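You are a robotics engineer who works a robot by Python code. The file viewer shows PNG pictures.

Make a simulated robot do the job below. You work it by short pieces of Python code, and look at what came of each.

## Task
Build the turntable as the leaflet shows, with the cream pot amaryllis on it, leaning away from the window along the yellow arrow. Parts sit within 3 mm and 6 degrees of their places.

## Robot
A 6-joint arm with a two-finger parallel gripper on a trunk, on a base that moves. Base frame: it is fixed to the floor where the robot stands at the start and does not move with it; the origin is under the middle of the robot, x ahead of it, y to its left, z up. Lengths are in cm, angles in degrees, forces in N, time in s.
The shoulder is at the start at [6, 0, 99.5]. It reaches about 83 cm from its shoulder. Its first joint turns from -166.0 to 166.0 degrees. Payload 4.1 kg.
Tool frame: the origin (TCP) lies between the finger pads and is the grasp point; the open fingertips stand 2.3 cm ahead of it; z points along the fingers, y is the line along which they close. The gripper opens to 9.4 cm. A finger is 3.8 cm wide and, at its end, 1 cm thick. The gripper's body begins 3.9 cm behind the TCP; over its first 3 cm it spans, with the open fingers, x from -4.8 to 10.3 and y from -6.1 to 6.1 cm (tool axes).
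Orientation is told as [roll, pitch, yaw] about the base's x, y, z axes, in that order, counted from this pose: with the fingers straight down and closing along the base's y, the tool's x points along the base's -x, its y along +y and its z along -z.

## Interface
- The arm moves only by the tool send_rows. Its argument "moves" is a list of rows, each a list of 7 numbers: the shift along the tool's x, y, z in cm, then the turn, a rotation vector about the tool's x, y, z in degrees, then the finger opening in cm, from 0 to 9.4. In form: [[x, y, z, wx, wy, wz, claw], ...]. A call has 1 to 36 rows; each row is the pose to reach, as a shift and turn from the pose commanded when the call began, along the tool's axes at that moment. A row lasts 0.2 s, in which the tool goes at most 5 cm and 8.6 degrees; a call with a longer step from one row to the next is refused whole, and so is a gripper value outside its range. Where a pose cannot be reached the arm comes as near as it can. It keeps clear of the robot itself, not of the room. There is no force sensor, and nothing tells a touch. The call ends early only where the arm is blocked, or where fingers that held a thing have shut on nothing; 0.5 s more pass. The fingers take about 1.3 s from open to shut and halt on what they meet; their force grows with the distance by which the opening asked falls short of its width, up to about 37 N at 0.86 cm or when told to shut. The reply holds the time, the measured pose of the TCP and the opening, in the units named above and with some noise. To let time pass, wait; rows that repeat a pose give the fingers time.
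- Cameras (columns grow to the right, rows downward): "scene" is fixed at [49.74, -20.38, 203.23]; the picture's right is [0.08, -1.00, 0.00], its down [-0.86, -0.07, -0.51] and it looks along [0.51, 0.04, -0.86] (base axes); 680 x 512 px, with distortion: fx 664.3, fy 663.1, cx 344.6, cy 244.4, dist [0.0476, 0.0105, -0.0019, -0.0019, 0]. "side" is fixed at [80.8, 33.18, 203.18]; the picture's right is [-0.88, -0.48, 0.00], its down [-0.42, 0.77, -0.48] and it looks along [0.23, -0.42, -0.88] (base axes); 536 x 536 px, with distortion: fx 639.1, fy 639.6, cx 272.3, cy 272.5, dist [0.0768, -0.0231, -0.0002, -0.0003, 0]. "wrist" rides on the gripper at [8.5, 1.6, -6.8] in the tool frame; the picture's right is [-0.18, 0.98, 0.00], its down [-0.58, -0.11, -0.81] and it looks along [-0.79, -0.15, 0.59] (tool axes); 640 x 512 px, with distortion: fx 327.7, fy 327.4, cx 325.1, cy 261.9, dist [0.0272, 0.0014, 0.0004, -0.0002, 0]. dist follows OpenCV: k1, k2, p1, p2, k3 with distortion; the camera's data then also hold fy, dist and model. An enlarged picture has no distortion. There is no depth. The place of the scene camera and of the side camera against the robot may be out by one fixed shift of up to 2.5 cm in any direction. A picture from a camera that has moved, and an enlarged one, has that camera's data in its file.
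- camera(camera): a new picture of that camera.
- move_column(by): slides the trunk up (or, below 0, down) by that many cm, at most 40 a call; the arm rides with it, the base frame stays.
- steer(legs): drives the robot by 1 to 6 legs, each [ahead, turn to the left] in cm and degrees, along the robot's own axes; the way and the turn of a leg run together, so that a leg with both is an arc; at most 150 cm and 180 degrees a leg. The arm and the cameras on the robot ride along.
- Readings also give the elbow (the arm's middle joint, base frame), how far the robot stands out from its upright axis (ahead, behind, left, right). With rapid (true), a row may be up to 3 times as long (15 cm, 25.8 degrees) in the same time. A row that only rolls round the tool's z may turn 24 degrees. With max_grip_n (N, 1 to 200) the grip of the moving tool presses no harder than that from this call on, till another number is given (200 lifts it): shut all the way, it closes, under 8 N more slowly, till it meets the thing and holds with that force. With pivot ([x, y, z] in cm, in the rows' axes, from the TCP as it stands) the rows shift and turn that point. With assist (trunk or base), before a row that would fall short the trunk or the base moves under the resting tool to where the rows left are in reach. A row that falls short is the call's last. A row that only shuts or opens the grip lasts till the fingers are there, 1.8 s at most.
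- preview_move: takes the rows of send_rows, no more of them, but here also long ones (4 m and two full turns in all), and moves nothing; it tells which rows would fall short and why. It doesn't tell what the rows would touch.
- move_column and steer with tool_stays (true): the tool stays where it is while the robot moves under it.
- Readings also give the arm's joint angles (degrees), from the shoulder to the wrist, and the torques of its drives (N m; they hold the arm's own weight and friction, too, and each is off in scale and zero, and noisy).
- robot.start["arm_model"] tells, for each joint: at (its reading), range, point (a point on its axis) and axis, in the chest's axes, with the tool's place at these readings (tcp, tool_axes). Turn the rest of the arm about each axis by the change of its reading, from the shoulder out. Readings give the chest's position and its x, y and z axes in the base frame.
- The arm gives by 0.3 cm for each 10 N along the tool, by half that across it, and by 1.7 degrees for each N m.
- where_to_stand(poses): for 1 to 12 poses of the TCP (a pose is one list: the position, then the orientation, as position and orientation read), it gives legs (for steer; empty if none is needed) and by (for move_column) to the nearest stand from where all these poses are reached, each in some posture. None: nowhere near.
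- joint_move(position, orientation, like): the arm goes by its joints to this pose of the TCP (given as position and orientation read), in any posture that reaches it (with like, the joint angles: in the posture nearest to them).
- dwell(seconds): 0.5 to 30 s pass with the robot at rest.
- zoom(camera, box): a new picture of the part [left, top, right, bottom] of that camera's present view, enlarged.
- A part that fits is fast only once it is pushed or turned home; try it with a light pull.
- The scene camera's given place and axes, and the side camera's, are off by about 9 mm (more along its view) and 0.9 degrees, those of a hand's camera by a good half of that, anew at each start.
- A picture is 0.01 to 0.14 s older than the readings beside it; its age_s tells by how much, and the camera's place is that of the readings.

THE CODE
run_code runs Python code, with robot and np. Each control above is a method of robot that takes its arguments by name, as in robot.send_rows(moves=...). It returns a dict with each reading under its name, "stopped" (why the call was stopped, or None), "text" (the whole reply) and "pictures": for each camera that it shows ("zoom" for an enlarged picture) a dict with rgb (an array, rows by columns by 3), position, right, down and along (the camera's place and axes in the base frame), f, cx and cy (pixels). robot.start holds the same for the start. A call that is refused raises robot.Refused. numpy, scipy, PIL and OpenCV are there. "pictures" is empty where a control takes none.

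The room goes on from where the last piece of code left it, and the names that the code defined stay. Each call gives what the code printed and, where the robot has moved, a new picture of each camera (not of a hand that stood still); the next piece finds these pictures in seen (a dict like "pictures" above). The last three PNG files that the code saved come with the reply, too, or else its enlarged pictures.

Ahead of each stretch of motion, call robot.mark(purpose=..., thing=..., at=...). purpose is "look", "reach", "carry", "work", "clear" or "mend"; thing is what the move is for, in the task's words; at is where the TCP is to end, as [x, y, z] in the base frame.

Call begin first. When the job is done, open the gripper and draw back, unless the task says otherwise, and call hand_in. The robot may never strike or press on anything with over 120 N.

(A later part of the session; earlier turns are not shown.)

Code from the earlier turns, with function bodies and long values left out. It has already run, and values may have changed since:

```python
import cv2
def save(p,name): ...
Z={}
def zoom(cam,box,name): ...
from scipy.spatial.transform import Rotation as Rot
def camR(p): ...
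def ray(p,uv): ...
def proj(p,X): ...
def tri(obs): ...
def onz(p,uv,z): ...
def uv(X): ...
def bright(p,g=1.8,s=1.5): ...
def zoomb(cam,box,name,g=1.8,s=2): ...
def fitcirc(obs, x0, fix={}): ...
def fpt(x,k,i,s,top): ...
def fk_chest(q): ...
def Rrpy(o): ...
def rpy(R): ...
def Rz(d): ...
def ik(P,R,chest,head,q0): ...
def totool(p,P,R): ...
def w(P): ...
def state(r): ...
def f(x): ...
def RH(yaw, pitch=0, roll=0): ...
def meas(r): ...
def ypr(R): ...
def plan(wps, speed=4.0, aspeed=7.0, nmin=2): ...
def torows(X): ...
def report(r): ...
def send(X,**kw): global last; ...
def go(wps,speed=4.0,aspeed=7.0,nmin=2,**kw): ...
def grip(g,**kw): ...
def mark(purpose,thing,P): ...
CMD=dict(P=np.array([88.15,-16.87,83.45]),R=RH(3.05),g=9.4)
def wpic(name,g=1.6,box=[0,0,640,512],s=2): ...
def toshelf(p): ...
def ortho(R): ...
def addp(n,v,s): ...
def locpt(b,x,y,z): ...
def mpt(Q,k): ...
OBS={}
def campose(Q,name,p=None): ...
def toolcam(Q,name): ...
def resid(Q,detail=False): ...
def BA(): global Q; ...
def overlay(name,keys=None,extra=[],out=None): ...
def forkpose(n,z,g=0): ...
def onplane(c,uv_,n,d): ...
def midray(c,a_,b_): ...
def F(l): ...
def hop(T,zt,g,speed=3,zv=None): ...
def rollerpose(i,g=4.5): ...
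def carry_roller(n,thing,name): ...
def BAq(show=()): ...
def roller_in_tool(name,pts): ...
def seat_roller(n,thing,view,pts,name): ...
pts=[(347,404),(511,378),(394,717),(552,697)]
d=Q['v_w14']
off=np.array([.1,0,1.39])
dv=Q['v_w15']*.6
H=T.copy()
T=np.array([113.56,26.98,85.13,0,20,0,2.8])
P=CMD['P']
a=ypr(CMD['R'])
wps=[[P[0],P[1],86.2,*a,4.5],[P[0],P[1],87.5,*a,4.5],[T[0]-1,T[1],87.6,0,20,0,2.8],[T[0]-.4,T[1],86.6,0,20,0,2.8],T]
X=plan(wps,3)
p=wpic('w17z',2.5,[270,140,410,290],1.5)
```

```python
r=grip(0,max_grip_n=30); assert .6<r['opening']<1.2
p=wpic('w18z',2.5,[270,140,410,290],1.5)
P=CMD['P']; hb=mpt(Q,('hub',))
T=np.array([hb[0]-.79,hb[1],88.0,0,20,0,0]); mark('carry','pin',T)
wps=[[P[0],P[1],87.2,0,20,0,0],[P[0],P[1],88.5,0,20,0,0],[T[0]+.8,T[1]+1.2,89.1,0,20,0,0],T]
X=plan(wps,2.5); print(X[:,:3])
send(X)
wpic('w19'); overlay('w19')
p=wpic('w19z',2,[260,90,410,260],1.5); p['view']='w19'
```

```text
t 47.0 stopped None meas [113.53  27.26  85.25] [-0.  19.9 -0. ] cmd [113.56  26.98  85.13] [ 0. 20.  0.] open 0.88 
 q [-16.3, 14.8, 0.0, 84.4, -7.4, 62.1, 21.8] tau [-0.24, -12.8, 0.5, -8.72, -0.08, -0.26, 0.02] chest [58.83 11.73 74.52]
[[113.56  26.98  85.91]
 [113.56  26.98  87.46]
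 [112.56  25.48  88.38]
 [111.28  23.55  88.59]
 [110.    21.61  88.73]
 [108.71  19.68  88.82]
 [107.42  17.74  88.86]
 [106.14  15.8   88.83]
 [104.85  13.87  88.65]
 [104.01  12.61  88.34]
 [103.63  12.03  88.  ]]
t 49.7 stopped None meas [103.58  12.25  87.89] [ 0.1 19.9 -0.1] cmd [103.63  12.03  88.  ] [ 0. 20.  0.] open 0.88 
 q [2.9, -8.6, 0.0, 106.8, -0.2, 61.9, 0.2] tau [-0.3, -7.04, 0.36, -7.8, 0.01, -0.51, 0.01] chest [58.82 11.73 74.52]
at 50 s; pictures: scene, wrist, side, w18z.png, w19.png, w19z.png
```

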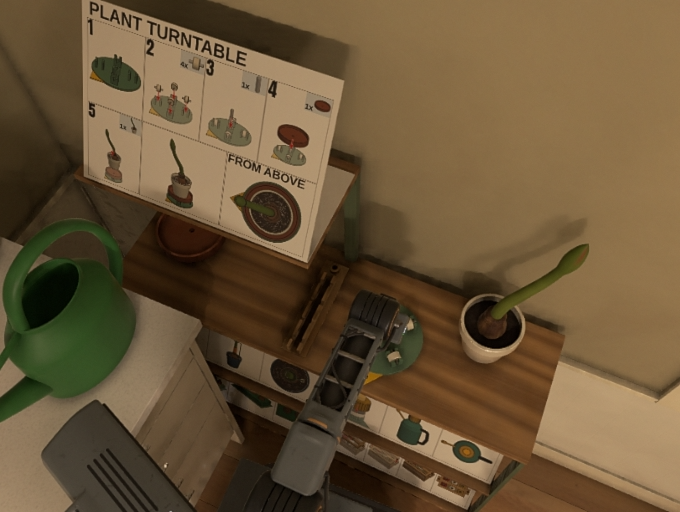

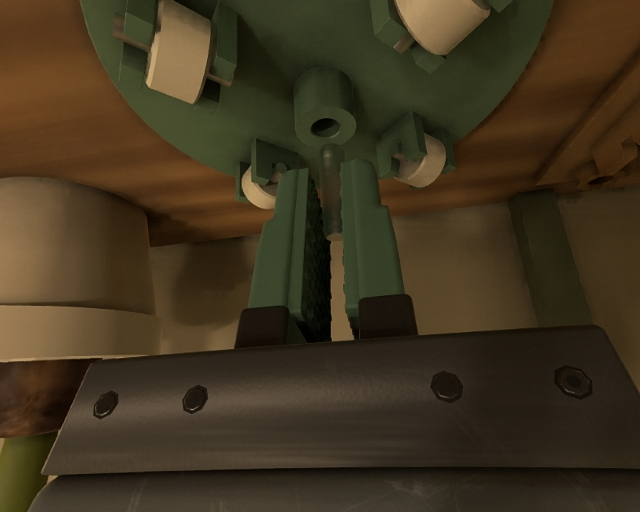

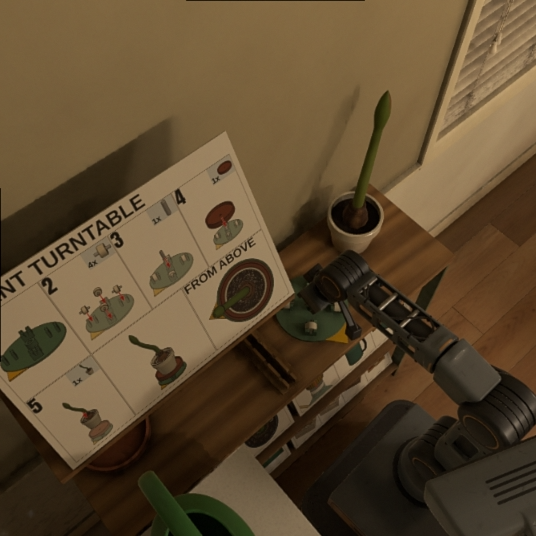

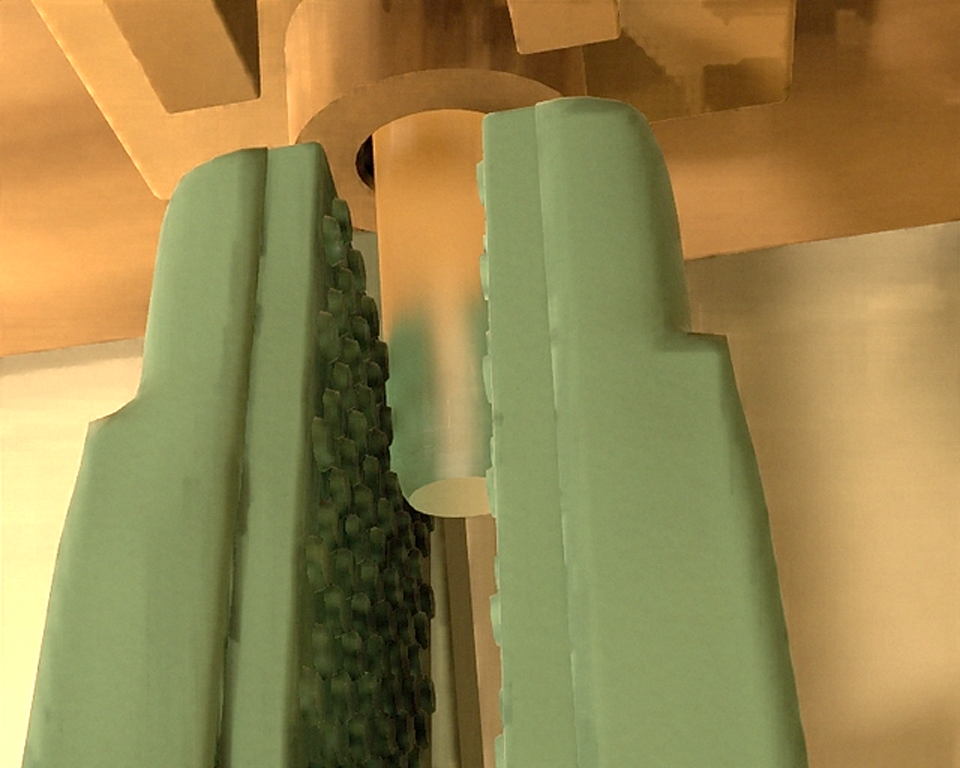

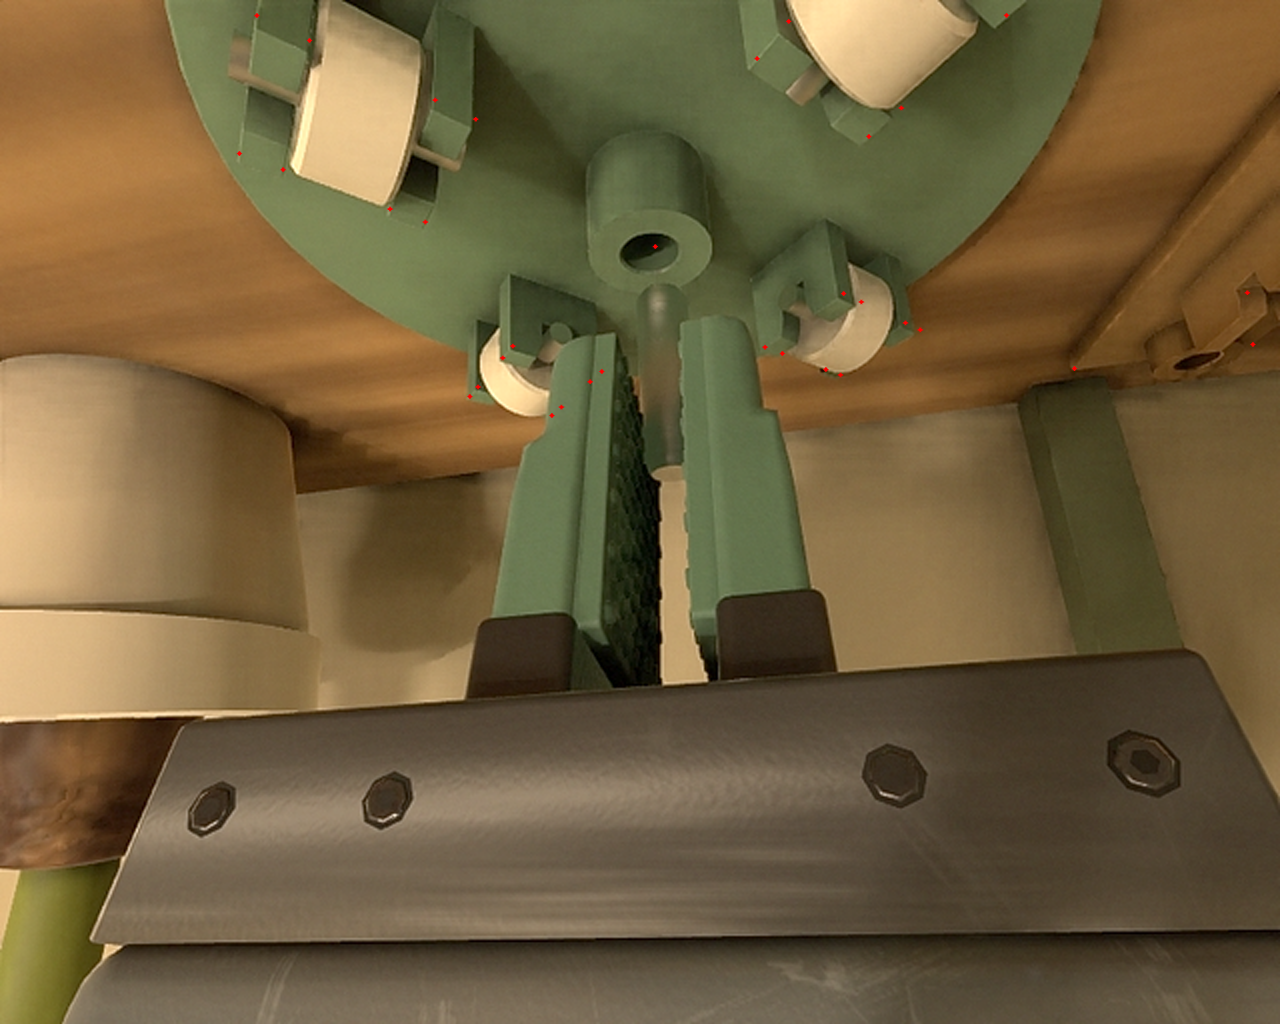

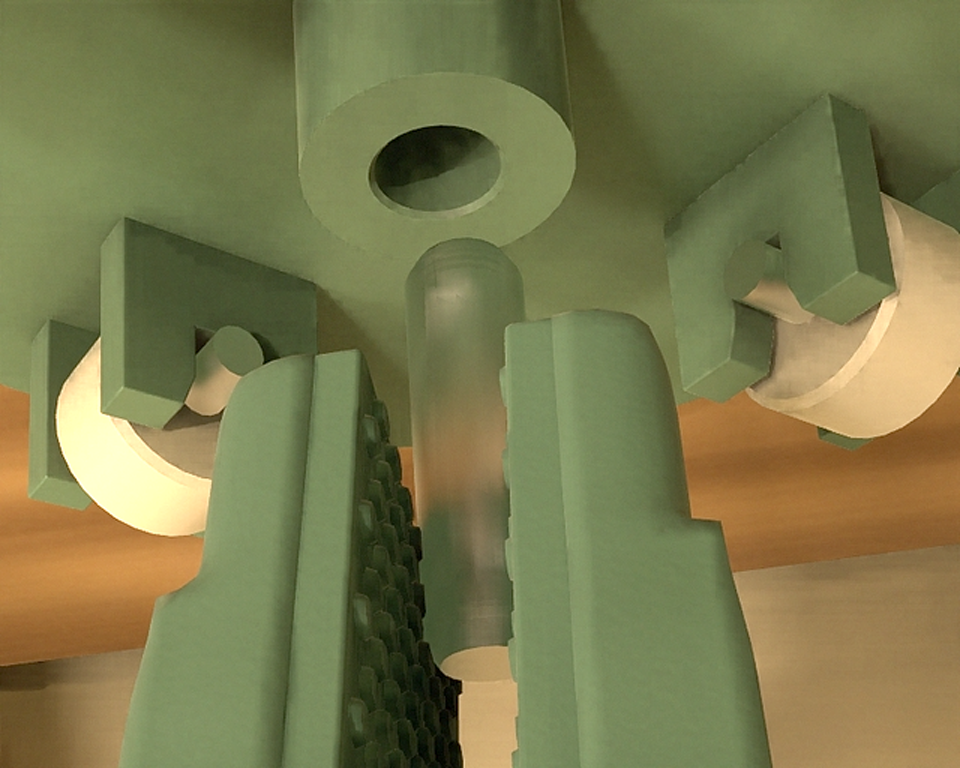

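```python
addp('v_w17',[0,.1,.1,0,0,0],[.1,.1,.12,.2,.2,.2]); addp('v_w19',[0,.1,0,0,0,0],[.1,.1,.12,.2,.2,.2])
addp('re1',[111.9,25.6,82.4],1); addp('re2',[111.9,27.8,82.4],1); addp('re3',[111.9,26.2,80.6],1)
OBS['w17z']=[(('free','pintop'),(463,489)),(('free','holder'),(440,152)),(('free','re1'),(165,109)),(('free','re2'),(519,51)),(('free','re3'),(258,94))]
OBS['w14z']+=[(('free','re1'),(122,232)),(('free','re2'),(492,191))]
OBS['rack1']+=[(('free','re1'),(794,211)),(('free','re2'),(702,175))]
OBS['w19z']=F([('C',1,-1,1,124,387),('C',2,-1,1,101,412),('C',1,-1,0,126,217),('C',2,-1,0,101,246),('C',1,1,0,316,283),('C',4,-1,1,28,497),('C',3,-1,0,51,319),('D',1,1,1,857,271),('D',2,1,1,896,289),('D',1,1,0,829,95),('D',1,-1,1,684,391)])+[(('hub',),(437,173))]
OBS['w19']=F([('B',1,-1,1,471,128),('B',2,-1,1,431,108),('B',4,1,1,236,161),('A',1,1,1,750,66),('A',1,-1,1,863,143)])+[(('plate',1,-1),(1071,372))]
BAq(['w17','w17z','w19','w19z','w14z']); print(Q['pintop'],Q['holder'])
def viewpose(name):
    P,R=Z[name]['cmd']; d=Q['v_'+Z[name].get('view',name)]; return P+d[:3],Rot.from_rotvec(d[3:],degrees=True).as_matrix()@R
P17,R17=viewpose('w17z'); pt=R17.T@(Q['pintop']-P17); ph=R17.T@(Q['holder']-P17); print('in tool',pt,ph)
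P19,R19=viewpose('w19z'); print('now',P19+R19@pt,P19+R19@ph,'hub',mpt(Q,('hub',)))
c=campose(Q,'w19z'); uu=(P19+R19@ph)[0]
for nm,a_ in [('L',(406,296)),('R',(524,288)),('L up',(424,600)),('top',(484,664))]: print(nm,onplane(c,a_,(1,0,0),uu))
print('bottom near edge',onplane(c,(463,238),(1,0,0),uu-.38))
c17=campose(Q,'w17z'); print('width at holder',onplane(c17,(370,160),(1,0,0),Q['holder'][0]),onplane(c17,(508,148),(1,0,0),Q['holder'][0]))
print('hole',onz(c,(369,177),82.34),onz(c,(505,167),82.34),onz(c,(375,172),82.26),onz(c,(501,163),82.26))
```

```text
{'wc_t': array([-0.31, -0.26,  0.45]), 'wc_r': array([0.23, 0.4 , 0.6 ]), 'base': array([104.42,  12.03,  82.68,  -0.3 ]), 'rack': array([96.34, 27.09, 82.17, -0.21])}
w17 [ 0.05  0.01  0.13  0.    0.02 -0.05] res 
w17z None res 0.5
w19 [-0.08  0.12 -0.04 -0.13  0.11 -0.06] res 2.0
w19z None res 3.1
w14z None res 0.6
[114.35  27.01  84.26] [114.35  27.03  81.64]
in tool [-0.35  0.02  1.19] [0.54 0.04 3.65]
now [104.29  12.16  86.96] [104.28  12.18  84.34] hub [104.42  12.03  82.36]
L [104.28  11.7   83.66]
R [104.28  12.69  83.77]
L up [104.28  11.7   86.43]
top [104.28  12.13  87.02]
bottom near edge [103.9   12.26  83.47]
width at holder [114.35  26.51  81.61] [114.35  27.53  81.69]
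hole [104.37  11.42  82.34] [104.55  12.6   82.34] [104.42  11.47  82.26] [104.59  12.56  82.26]
at 50 s; pictures: none, as the robot has not moved
```

```python
P=CMD['P']; T=np.array([P[0]+.13,P[1]-.15,85.25,0,20,0,0]); H=T.copy(); H[2]=87.5
mark('carry','pin',T)
go([H,T],speed=.7)
wpic('w20'); overlay('w20')
p=wpic('w20z',2,[260,110,410,280],1.5); p['view']='w20'
```

```text
t 51.2 stopped None meas [103.65  12.01  85.18] [ 0.1 19.9 -0.1] cmd [103.76  11.88  85.25] [ 0. 20.  0.] open 0.88 
 q [3.2, -8.0, 0.0, 110.8, 0.0, 57.3, -0.2] tau [0.25, -6.51, 0.47, -8.64, 0.01, -0.76, -0.05] chest [58.81 11.73 74.52]
at 51 s; pictures: scene, wrist, side, w20.png, w20z.png
```

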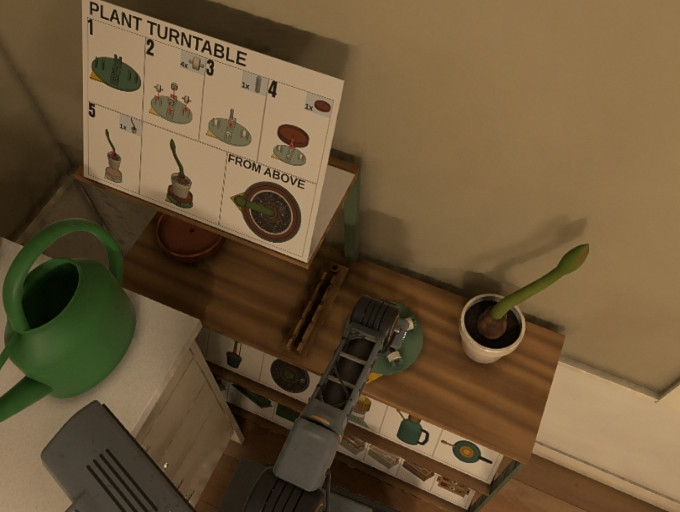

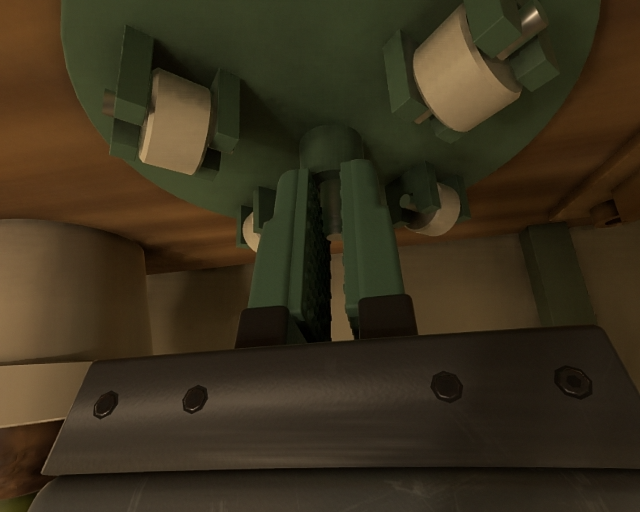

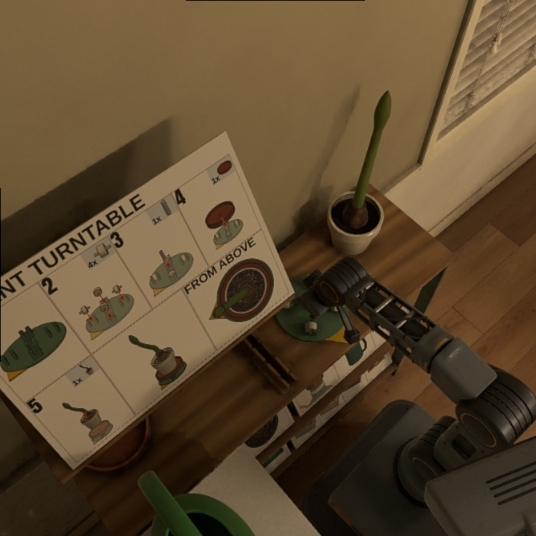

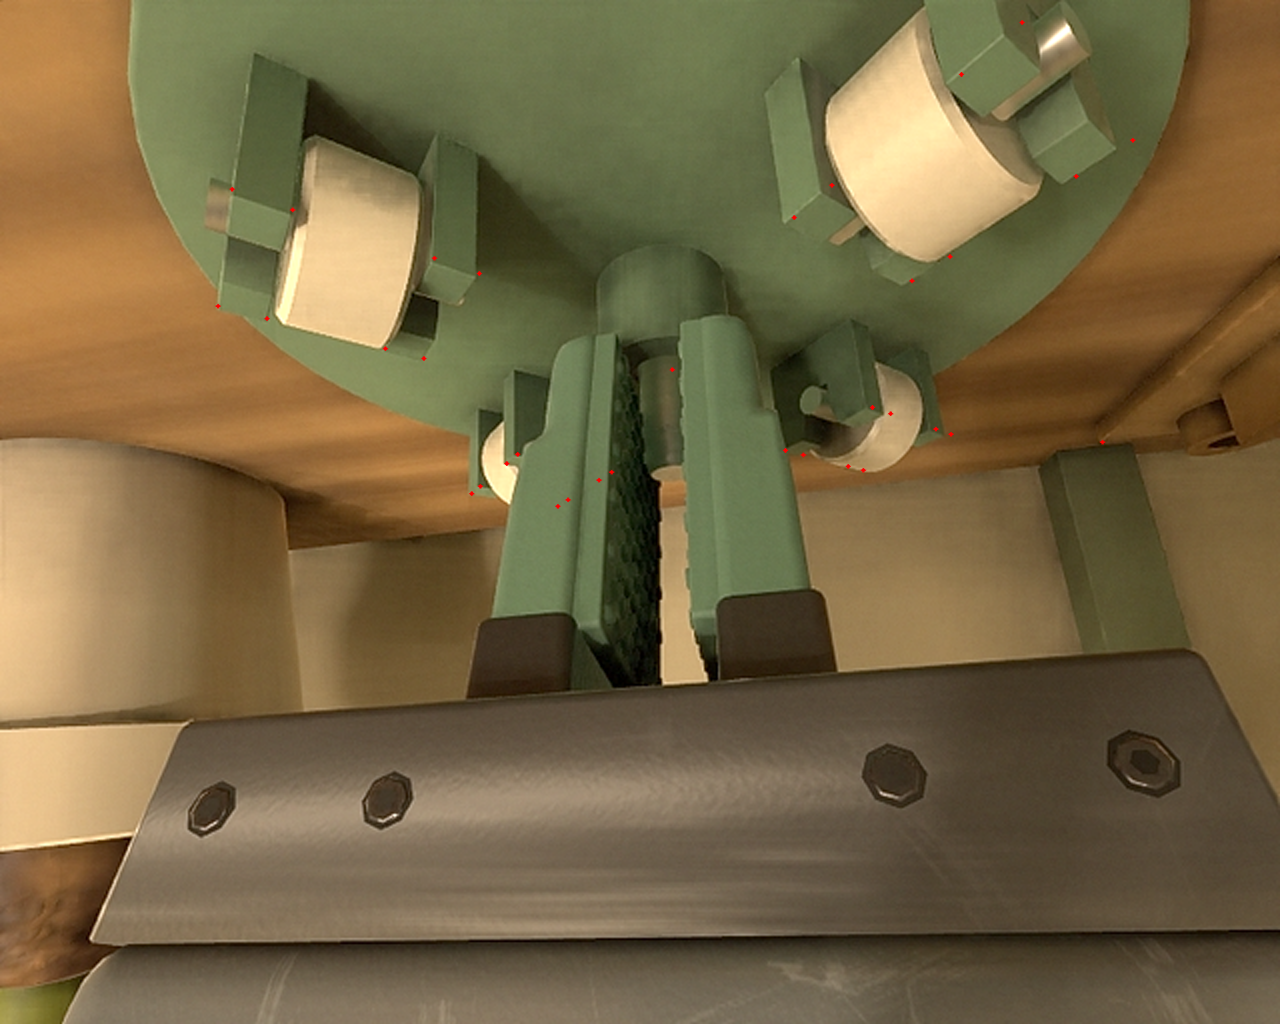

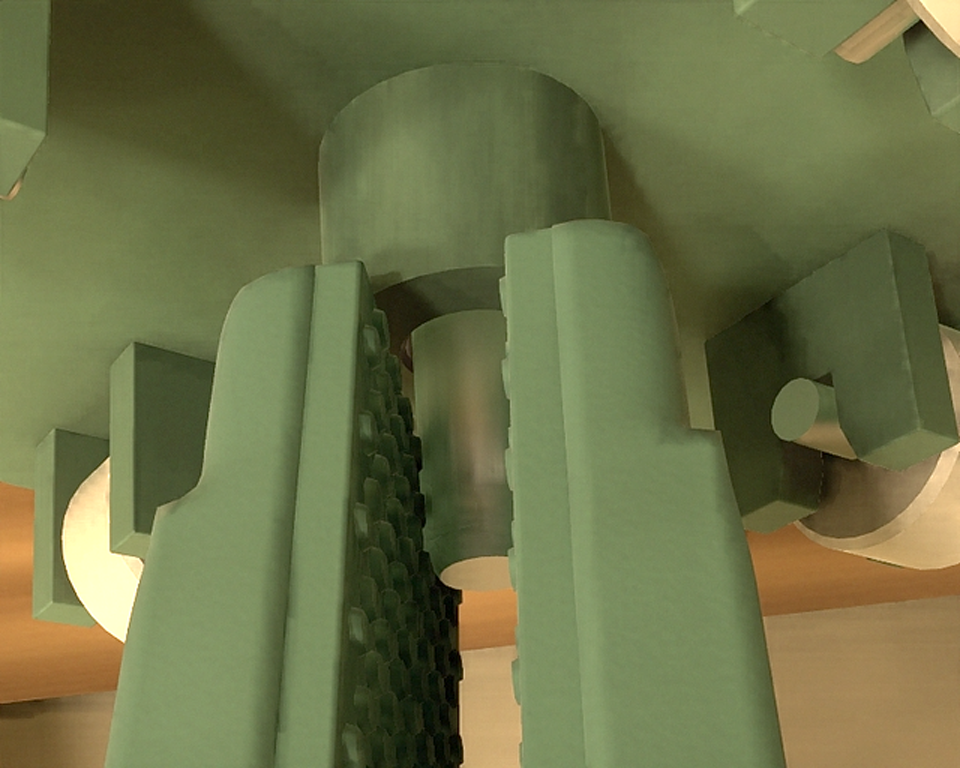

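```python
T=np.r_[CMD['P'],0,20,0,0]; T[2]=85.03; mark('work','pin',T)
go([T],speed=.3)
p=wpic('w21z',2,[260,110,410,280],1.5)
def shiftpx(a,b,box):
    x0,y0,x1,y1=box; A=cv2.cvtColor(Z[a]['rgb'],cv2.COLOR_RGB2GRAY); B=cv2.cvtColor(Z[b]['rgb'],cv2.COLOR_RGB2GRAY)
    m=cv2.matchTemplate(B,A[y0:y1,x0:x1],cv2.TM_CCOEFF_NORMED); _,v,_,l=cv2.minMaxLoc(m); return l[0]-x0,l[1]-y0,round(v,2)
print(shiftpx('w20z','w21z',(310,40,620,200)),shiftpx('w20z','w21z',(430,530,520,610)))
c=campose(Q,'w20z'); print(proj(c,[(103.2,12,80.6),(103.2,12,80.7)]))
```

```text
t 52.0 stopped None meas [103.73  11.96  85.21] [ 0.2 19.9  0.1] cmd [103.76  11.88  85.03] [ 0. 20.  0.] open 0.88 
 q [3.4, -8.0, 0.0, 111.1, 0.2, 57.0, -0.4] tau [0.3, -5.53, 0.26, -8.09, -0.29, -0.82, 0.03] chest [58.81 11.74 74.53]
(3, 12, 0.98) (0, 0, 1.0)
[[440.56  55.76]
 [441.38  66.76]]
at 52 s; pictures: scene, wrist, side, w21z.png
```

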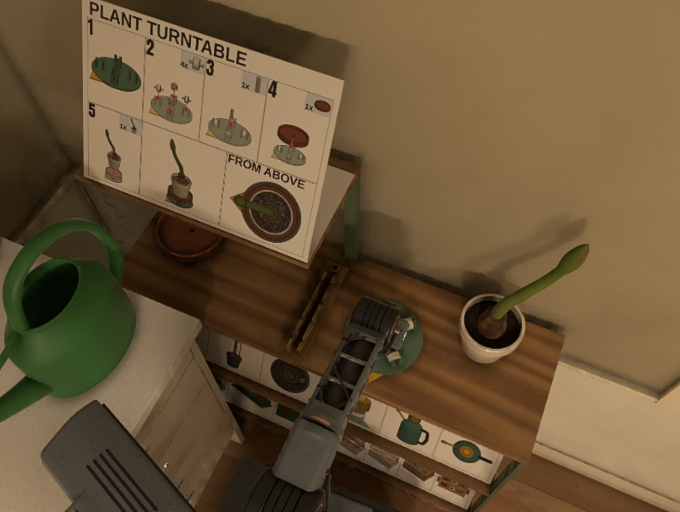

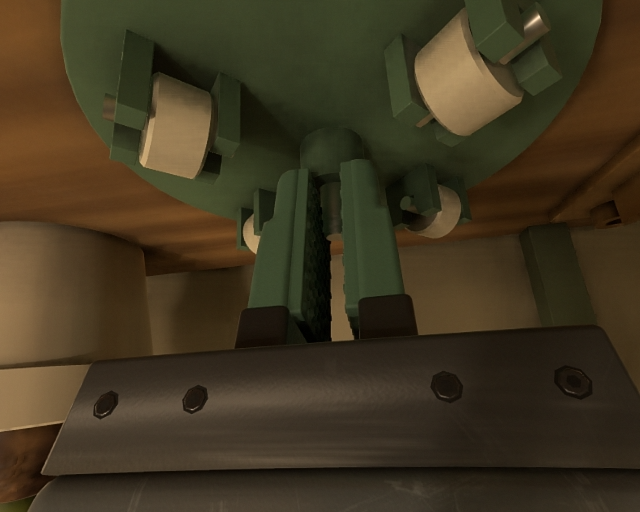

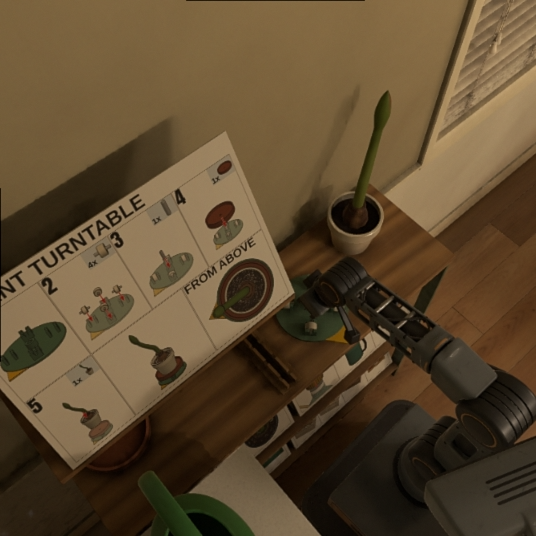

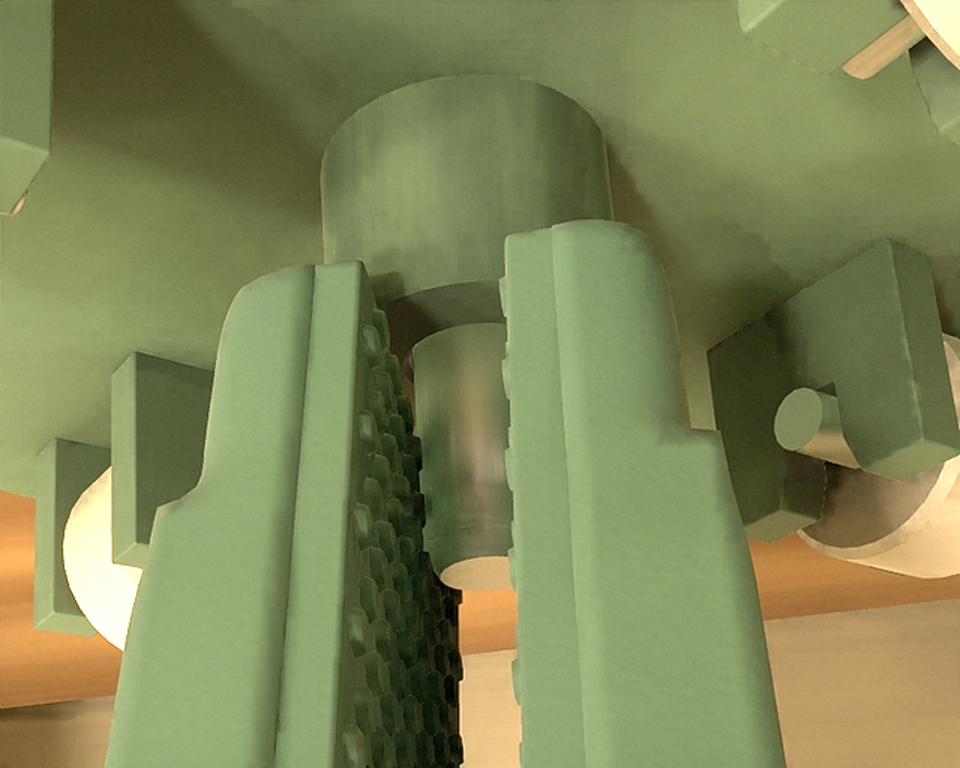

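```python
mark('clear','pin',CMD['P']); grip(3.0)
p=wpic('w22z',2,[260,110,410,280],1.5)
s1,s2=campose(Q,'sau1'),campose(Q,'sau2')
c,e=fitcirc([(s1,[(303,470),(345,642),(440,732),(640,785),(850,742),(1000,618),(1048,548),(385,287)]),(s2,[(203,759),(390,802),(600,752),(760,628),(860,430),(879,310),(868,228)])],[111,60,82.5,7]);print('inner rim',c,e); SAU=c
print('outer',fitcirc([(s1,[(274,480),(640,809),(361,277),(480,783)]),(s2,[(390,836),(600,787),(911,310),(175,783)])],c,{0:c[0],1:c[1],2:c[2]}))
print('bottom',fitcirc([(s1,[(670,875),(900,820),(1112,580),(480,835)]),(s2,[(420,867),(680,792),(934,350),(850,620)])],[0,0,80,7.5],{0:c[0],1:c[1]}))
print('hole',fitcirc([(s1,[(706,458),(675,488),(737,483),(704,512)])],[0,0,81,.6],{0:c[0],1:c[1]}))
r1c,b2c=campose(Q,'rack1'),campose(Q,'base2')
print('ledge under',tri([(r1c,(509,134)),(b2c,(320,390))]))
for n_ in ('can_sc','shelf_sc'): Z[n_]['cam']='scene'
Z['can_sd']['cam']='side'; Z['pot_sd']['cam']='side'
print('counter',tri([(campose(Q,'can_sc'),(448,255)),(campose(Q,'can_sd'),(364,340))]))
def armpts(P,R,cz,q0=None,chest=(58.83,11.73),head=3.15,g=3):
    q,J,c_=ik(P,R,np.array([*chest,cz]),head,[0,30,0,60,0,80,0] if q0 is None else q0)
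    W=J[5]; f=(W-J[4])/np.linalg.norm(W-J[4]); ax=np.cross(f,R[:,2]); ax/=np.linalg.norm(ax); up=np.cross(ax,f)
    th=np.linspace(0,2*np.pi,24,endpoint=False)
    wr=[W+s*ax+4.2*(np.cos(t)*f+np.sin(t)*up) for s in(-4,0,4) for t in th]+[W+5.3*ax,W-5.3*ax]
    fa=[W-l*f+s*3.7*ax+t*3.9*up for l in np.arange(3,33,1.) for s in(-1,-.5,0,.5,1) for t in(-1,0,1)]
    ea=np.cross([0,0,1],W-J[1]); ea/=np.linalg.norm(ea); eb=np.cross(ea,[0,0,1])
    el=[J[3]+s*ea+5.8*(np.cos(t)*eb+np.sin(t)*np.array([0,0,1])) for s in(-5,0,5) for t in th]
    hb=[P+R@np.array([x,y,z]) for x in np.linspace(-2.6,2.6,7) for y in np.linspace(-5,5,9) for z in(-3.9,-6,-8,-9.5)]+[P+R@np.array([-4.8,y,z]) for y in(-2,2) for z in(-5,-9)]+[P+R@np.array([3.7*np.cos(t),3.7*np.sin(t),z]) for t in th for z in(-10,-13)]
    cm=[P+R@np.array([x,y,z]) for x in(4,7,9,11.3) for y in(-.5,3.8) for z in(-5,-10)]
    return q,c_,dict(wrist=np.array(wr),fore=np.array(fa),elbow=np.array(el),hand=np.array(hb),cam=np.array(cm))
BOX=dict(ledge=([97.9,24,111],[121,70,140]),counter=([0,43.5,0],[89.8,100,90.6]),post=([118,24,80],[120,26.6,111]),can=([62,50,90],[88,72,112]),canh=([80,56,95],[93,63,122]),wall=([121,-100,0],[130,100,200]))
def bdist(X,b): return np.linalg.norm(np.maximum(np.maximum(np.array(b[0])-X,X-np.array(b[1])),0),axis=1).min()
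def clear(x,cz,q0=None):
    q,c_,pts=armpts(np.array(x[:3],float),RH(*x[3:6]),cz,q0)
    d=sorted((round(float(bdist(X,b)),1),k,n) for k,X in pts.items() for n,b in BOX.items())
    return q,round(c_,2),d[:3]
for cz in (74.5,80,82,84):
    print(cz)
    for x in [(106,55.3,83.6,-45,0,0),(106,55.3,86,-45,0,0),(103,47,86.5,-45,0,0),(100,35,87.3,-45,0,0),(99,25,87.5,-45,0,0),(99,18,88.5,-45,0,0)]: print(x,*clear(x,cz))
print(clear((109.8,27,87.1,0,0,0),74.5))
```

```text
t 53.0 stopped None meas [103.74  11.84  84.96] [ 0.2 19.9  0.1] cmd [103.76  11.88  85.03] [ 0. 20.  0.] open 2.95 
 q [3.4, -7.8, 0.0, 111.1, 0.2, 56.8, -0.5] tau [-0.02, -7.74, 0.41, -8.23, 0.06, -0.28, 0.02] chest [58.83 11.73 74.52]
inner rim [110.49  59.52  82.72   6.94] 0.034
outer (array([110.49,  59.52,  82.72,   7.45]), 0.024)
bottom (array([110.49,  59.52,  80.24,   7.39]), 0.032)
hole (array([110.49,  59.52,  81.52,   0.57]), 0.021)
ledge under (array([ 98.06,  24.16, 110.42]), [0.09, 0.09])
counter (array([89.46, 43.4 , 91.44]), [0.0, 0.0])
74.5
(106, 55.3, 83.6, -45, 0, 0) [-43.25  59.18   0.    12.77   0.01 107.85  91.4 ] 0.01 [(0.1, 'fore', 'counter'), (3.0, 'elbow', 'counter'), (4.9, 'cam', 'canh')]
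(106, 55.3, 86, -45, 0, 0) [-43.25  57.13   0.    12.77   0.01 108.48  91.4 ] 0.41 [(1.6, 'fore', 'counter'), (3.4, 'elbow', 'counter'), (3.4, 'wrist', 'ledge')]
(103, 47, 86.5, -45, 0, 0) [-39.32  28.55   0.    60.8    0.01  90.65  87.47] 0.0 [(2.1, 'cam', 'canh'), (2.6, 'wrist', 'ledge'), (2.9, 'fore', 'ledge')]
(100, 35, 87.3, -45, 0, 0) [-29.96   8.32   0.    87.59   0.01  84.08  78.11] 0.0 [(1.6, 'fore', 'ledge'), (1.8, 'wrist', 'ledge'), (2.7, 'cam', 'counter')]
(99, 25, 87.5, -45, 0, 0) [-17.58  -1.77   0.    98.96   0.01  82.81  65.73] 0.0 [(1.6, 'wrist', 'ledge'), (2.0, 'fore', 'ledge'), (8.9, 'cam', 'counter')]
(99, 18, 88.5, -45, 0, 0) [ -6.7   -5.16   0.   100.84   0.01  84.33  54.85] 0.0 [(2.0, 'wrist', 'ledge'), (3.6, 'fore', 'ledge'), (9.8, 'hand', 'ledge')]
80
(106, 55.3, 83.6, -45, 0, 0) [-43.25  49.28   0.    40.63   0.01  90.09  91.4 ] 0.0 [(4.9, 'cam', 'canh'), (5.5, 'wrist', 'ledge'), (5.7, 'fore', 'can')]
(106, 55.3, 86, -45, 0, 0) [-43.25  50.93   0.    33.57   0.01  95.49  91.4 ] 0.0 [(3.1, 'wrist', 'ledge'), (3.7, 'fore', 'ledge'), (4.7, 'cam', 'canh')]
(103, 47, 86.5, -45, 0, 0) [-39.32  28.11   0.    70.8    0.01  81.09  87.47] 0.0 [(1.2, 'fore', 'ledge'), (2.1, 'cam', 'canh'), (2.6, 'wrist', 'ledge')]
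(100, 35, 87.3, -45, 0, 0) [-29.96   9.1    0.    95.97   0.01  74.93  78.11] 0.0 [(0.7, 'fore', 'ledge'), (1.8, 'wrist', 'ledge'), (2.7, 'cam', 'counter')]
(99, 25, 87.5, -45, 0, 0) [-17.58  -0.78   0.   107.24   0.01  73.54  65.73] 0.0 [(1.3, 'fore', 'ledge'), (1.6, 'wrist', 'ledge'), (8.9, 'cam', 'counter')]
(99, 18, 88.5, -45, 0, 0) [ -6.7   -4.43   0.   109.42   0.01  75.01  54.85] 0.0 [(2.0, 'wrist', 'ledge'), (3.0, 'fore', 'ledge'), (9.8, 'hand', 'ledge')]
82
(106, 55.3, 83.6, -45, 0, 0) [-43.25  48.73   0.    44.99   0.01  86.27  91.4 ] 0.0 [(4.8, 'fore', 'ledge'), (4.9, 'cam', 'canh'), (5.5, 'wrist', 'ledge')]
(106, 55.3, 86, -45, 0, 0) [-43.25  49.46   0.    39.62   0.01  90.91  91.4 ] 0.0 [(3.1, 'wrist', 'ledge'), (3.4, 'fore', 'ledge'), (4.7, 'cam', 'canh')]
(103, 47, 86.5, -45, 0, 0) [-39.32  28.43   0.    73.7    0.01  77.87  87.47] 0.0 [(0.7, 'fore', 'ledge'), (2.1, 'cam', 'canh'), (2.6, 'wrist', 'ledge')]
(100, 35, 87.3, -45, 0, 0) [-29.96   9.77   0.    98.56   0.01  71.67  78.11] 0.0 [(0.4, 'fore', 'ledge'), (1.8, 'wrist', 'ledge'), (2.7, 'cam', 'counter')]
(99, 25, 87.5, -45, 0, 0) [-17.58  -0.01   0.   109.85   0.01  70.16  65.73] 0.0 [(1.2, 'fore', 'ledge'), (1.6, 'wrist', 'ledge'), (8.9, 'cam', 'counter')]
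(99, 18, 88.5, -45, 0, 0) [ -6.7   -3.76   0.   112.16   0.01  71.6   54.85] 0.0 [(2.0, 'wrist', 'ledge'), (2.9, 'fore', 'ledge'), (9.8, 'hand', 'ledge')]
84
(106, 55.3, 83.6, -45, 0, 0) [-43.25  48.65   0.    48.52   0.01  82.83  91.4 ] 0.0 [(3.7, 'fore', 'ledge'), (4.9, 'cam', 'canh'), (5.5, 'wrist', 'ledge')]
(106, 55.3, 86, -45, 0, 0) [-43.25  48.8    0.    44.2    0.01  87.    91.4 ] 0.0 [(2.6, 'fore', 'ledge'), (3.1, 'wrist', 'ledge'), (4.7, 'cam', 'canh')]
(103, 47, 86.5, -45, 0, 0) [-39.32  28.97   0.    76.28   0.01  74.75  87.47] 0.0 [(0.1, 'fore', 'ledge'), (2.1, 'cam', 'canh'), (2.6, 'wrist', 'ledge')]
(100, 35, 87.3, -45, 0, 0) [-29.96  10.64   0.   100.93   0.01  68.42  78.11] 0.0 [(0.1, 'fore', 'ledge'), (1.8, 'wrist', 'ledge'), (2.7, 'cam', 'counter')]
(99, 25, 87.5, -45, 0, 0) [-17.58   0.96   0.   112.27   0.    66.77  65.73] 0.0 [(1.0, 'fore', 'ledge'), (1.6, 'wrist', 'ledge'), (8.9, 'cam', 'counter')]
(99, 18, 88.5, -45, 0, 0) [ -6.7   -2.86   0.   114.7    0.01  68.16  54.85] 0.0 [(2.0, 'wrist', 'ledge'), (2.7, 'fore', 'ledge'), (9.8, 'hand', 'ledge')]
(array([-15.22,  18.95,   0.  ,  73.9 ,   0.01,  87.15,  18.36]), np.float64(0.0), [(1.7, 'fore', 'ledge'), (2.0, 'wrist', 'ledge'), (3.0, 'wrist', 'post')])
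at 53 s; pictures: scene, wrist, side, w22z.png
```

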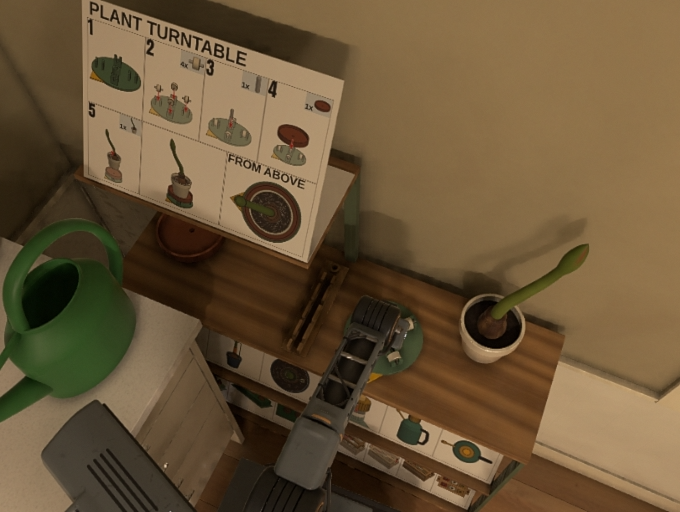

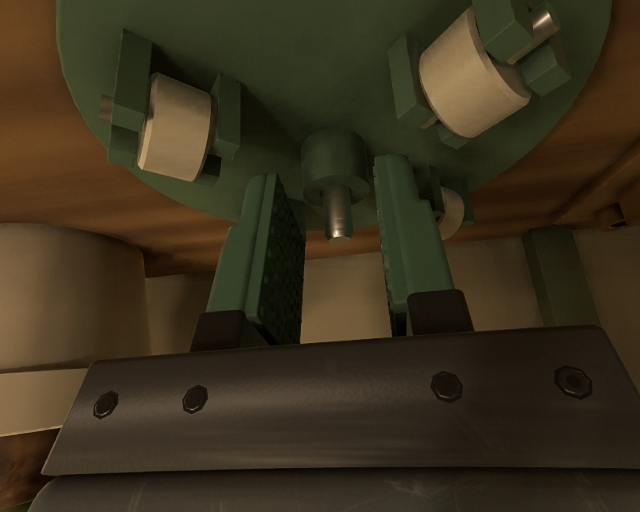

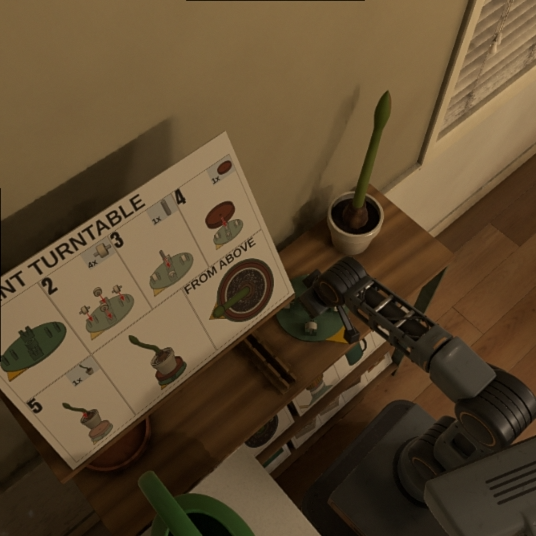

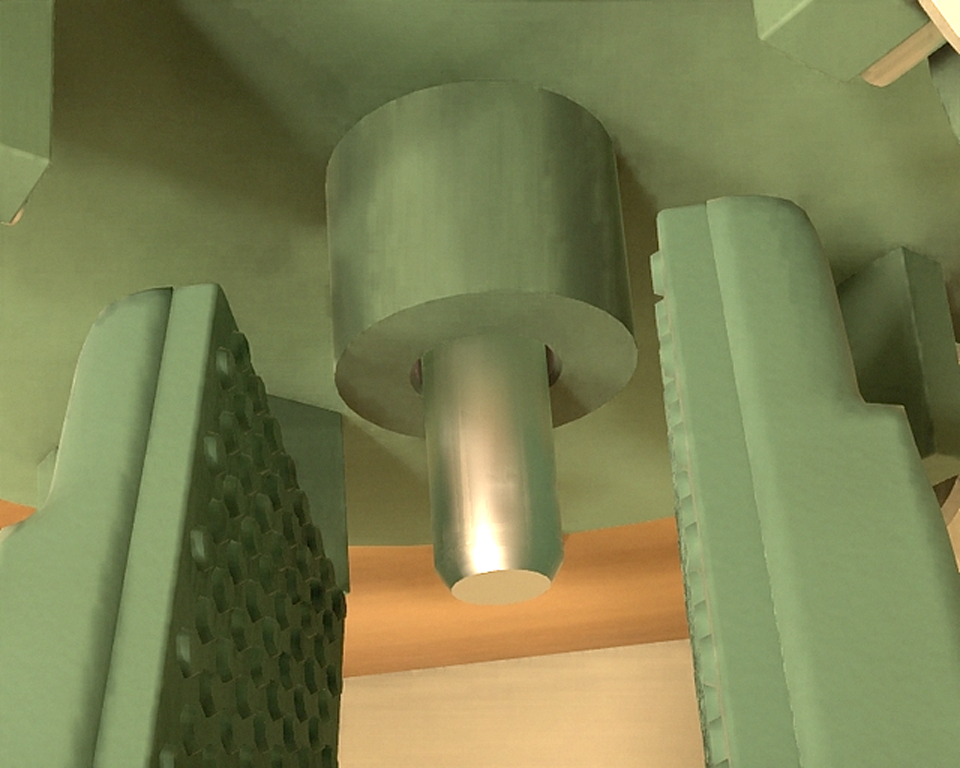

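```python
p=zoomb('side',[290,220,470,400],'arm_sd',2.2,2); p=zoomb('scene',[270,280,440,430],'arm_sc',2,1.5)
q,c_,pts=armpts(CMD['P'],CMD['R'],74.52)
for n_ in('arm_sd','arm_sc'):
    c=campose(Q,n_); im=Z[n_]['rgb'].copy()
    for (k,X),col in zip(pts.items(),[(255,0,0),(0,255,255),(255,255,0),(255,0,255),(0,0,255)]):
        for x,y in proj(c,X): cv2.circle(im,(int(x),int(y)),2,col,-1)
    save(im,n_+'.png')
c=campose(Q,'sau1'); c2=campose(Q,'sau2')
print([onplane(c,a_,(1,0,0),98.1) for a_ in [(0,133),(700,410),(1359,666)]],[onplane(c2,a_,(1,0,0),98.1) for a_ in [(6,915),(902,193)]])
```

```text
[array([ 98.1 ,  57.03, 110.75]), array([ 98.1 ,  45.62, 110.55]), array([ 98.1 ,  35.25, 110.51])] [array([ 98.1 ,  67.04, 110.35]), array([ 98.1 ,  53.83, 110.32])]
at 53 s; pictures: arm_sd.png, arm_sc.png
```

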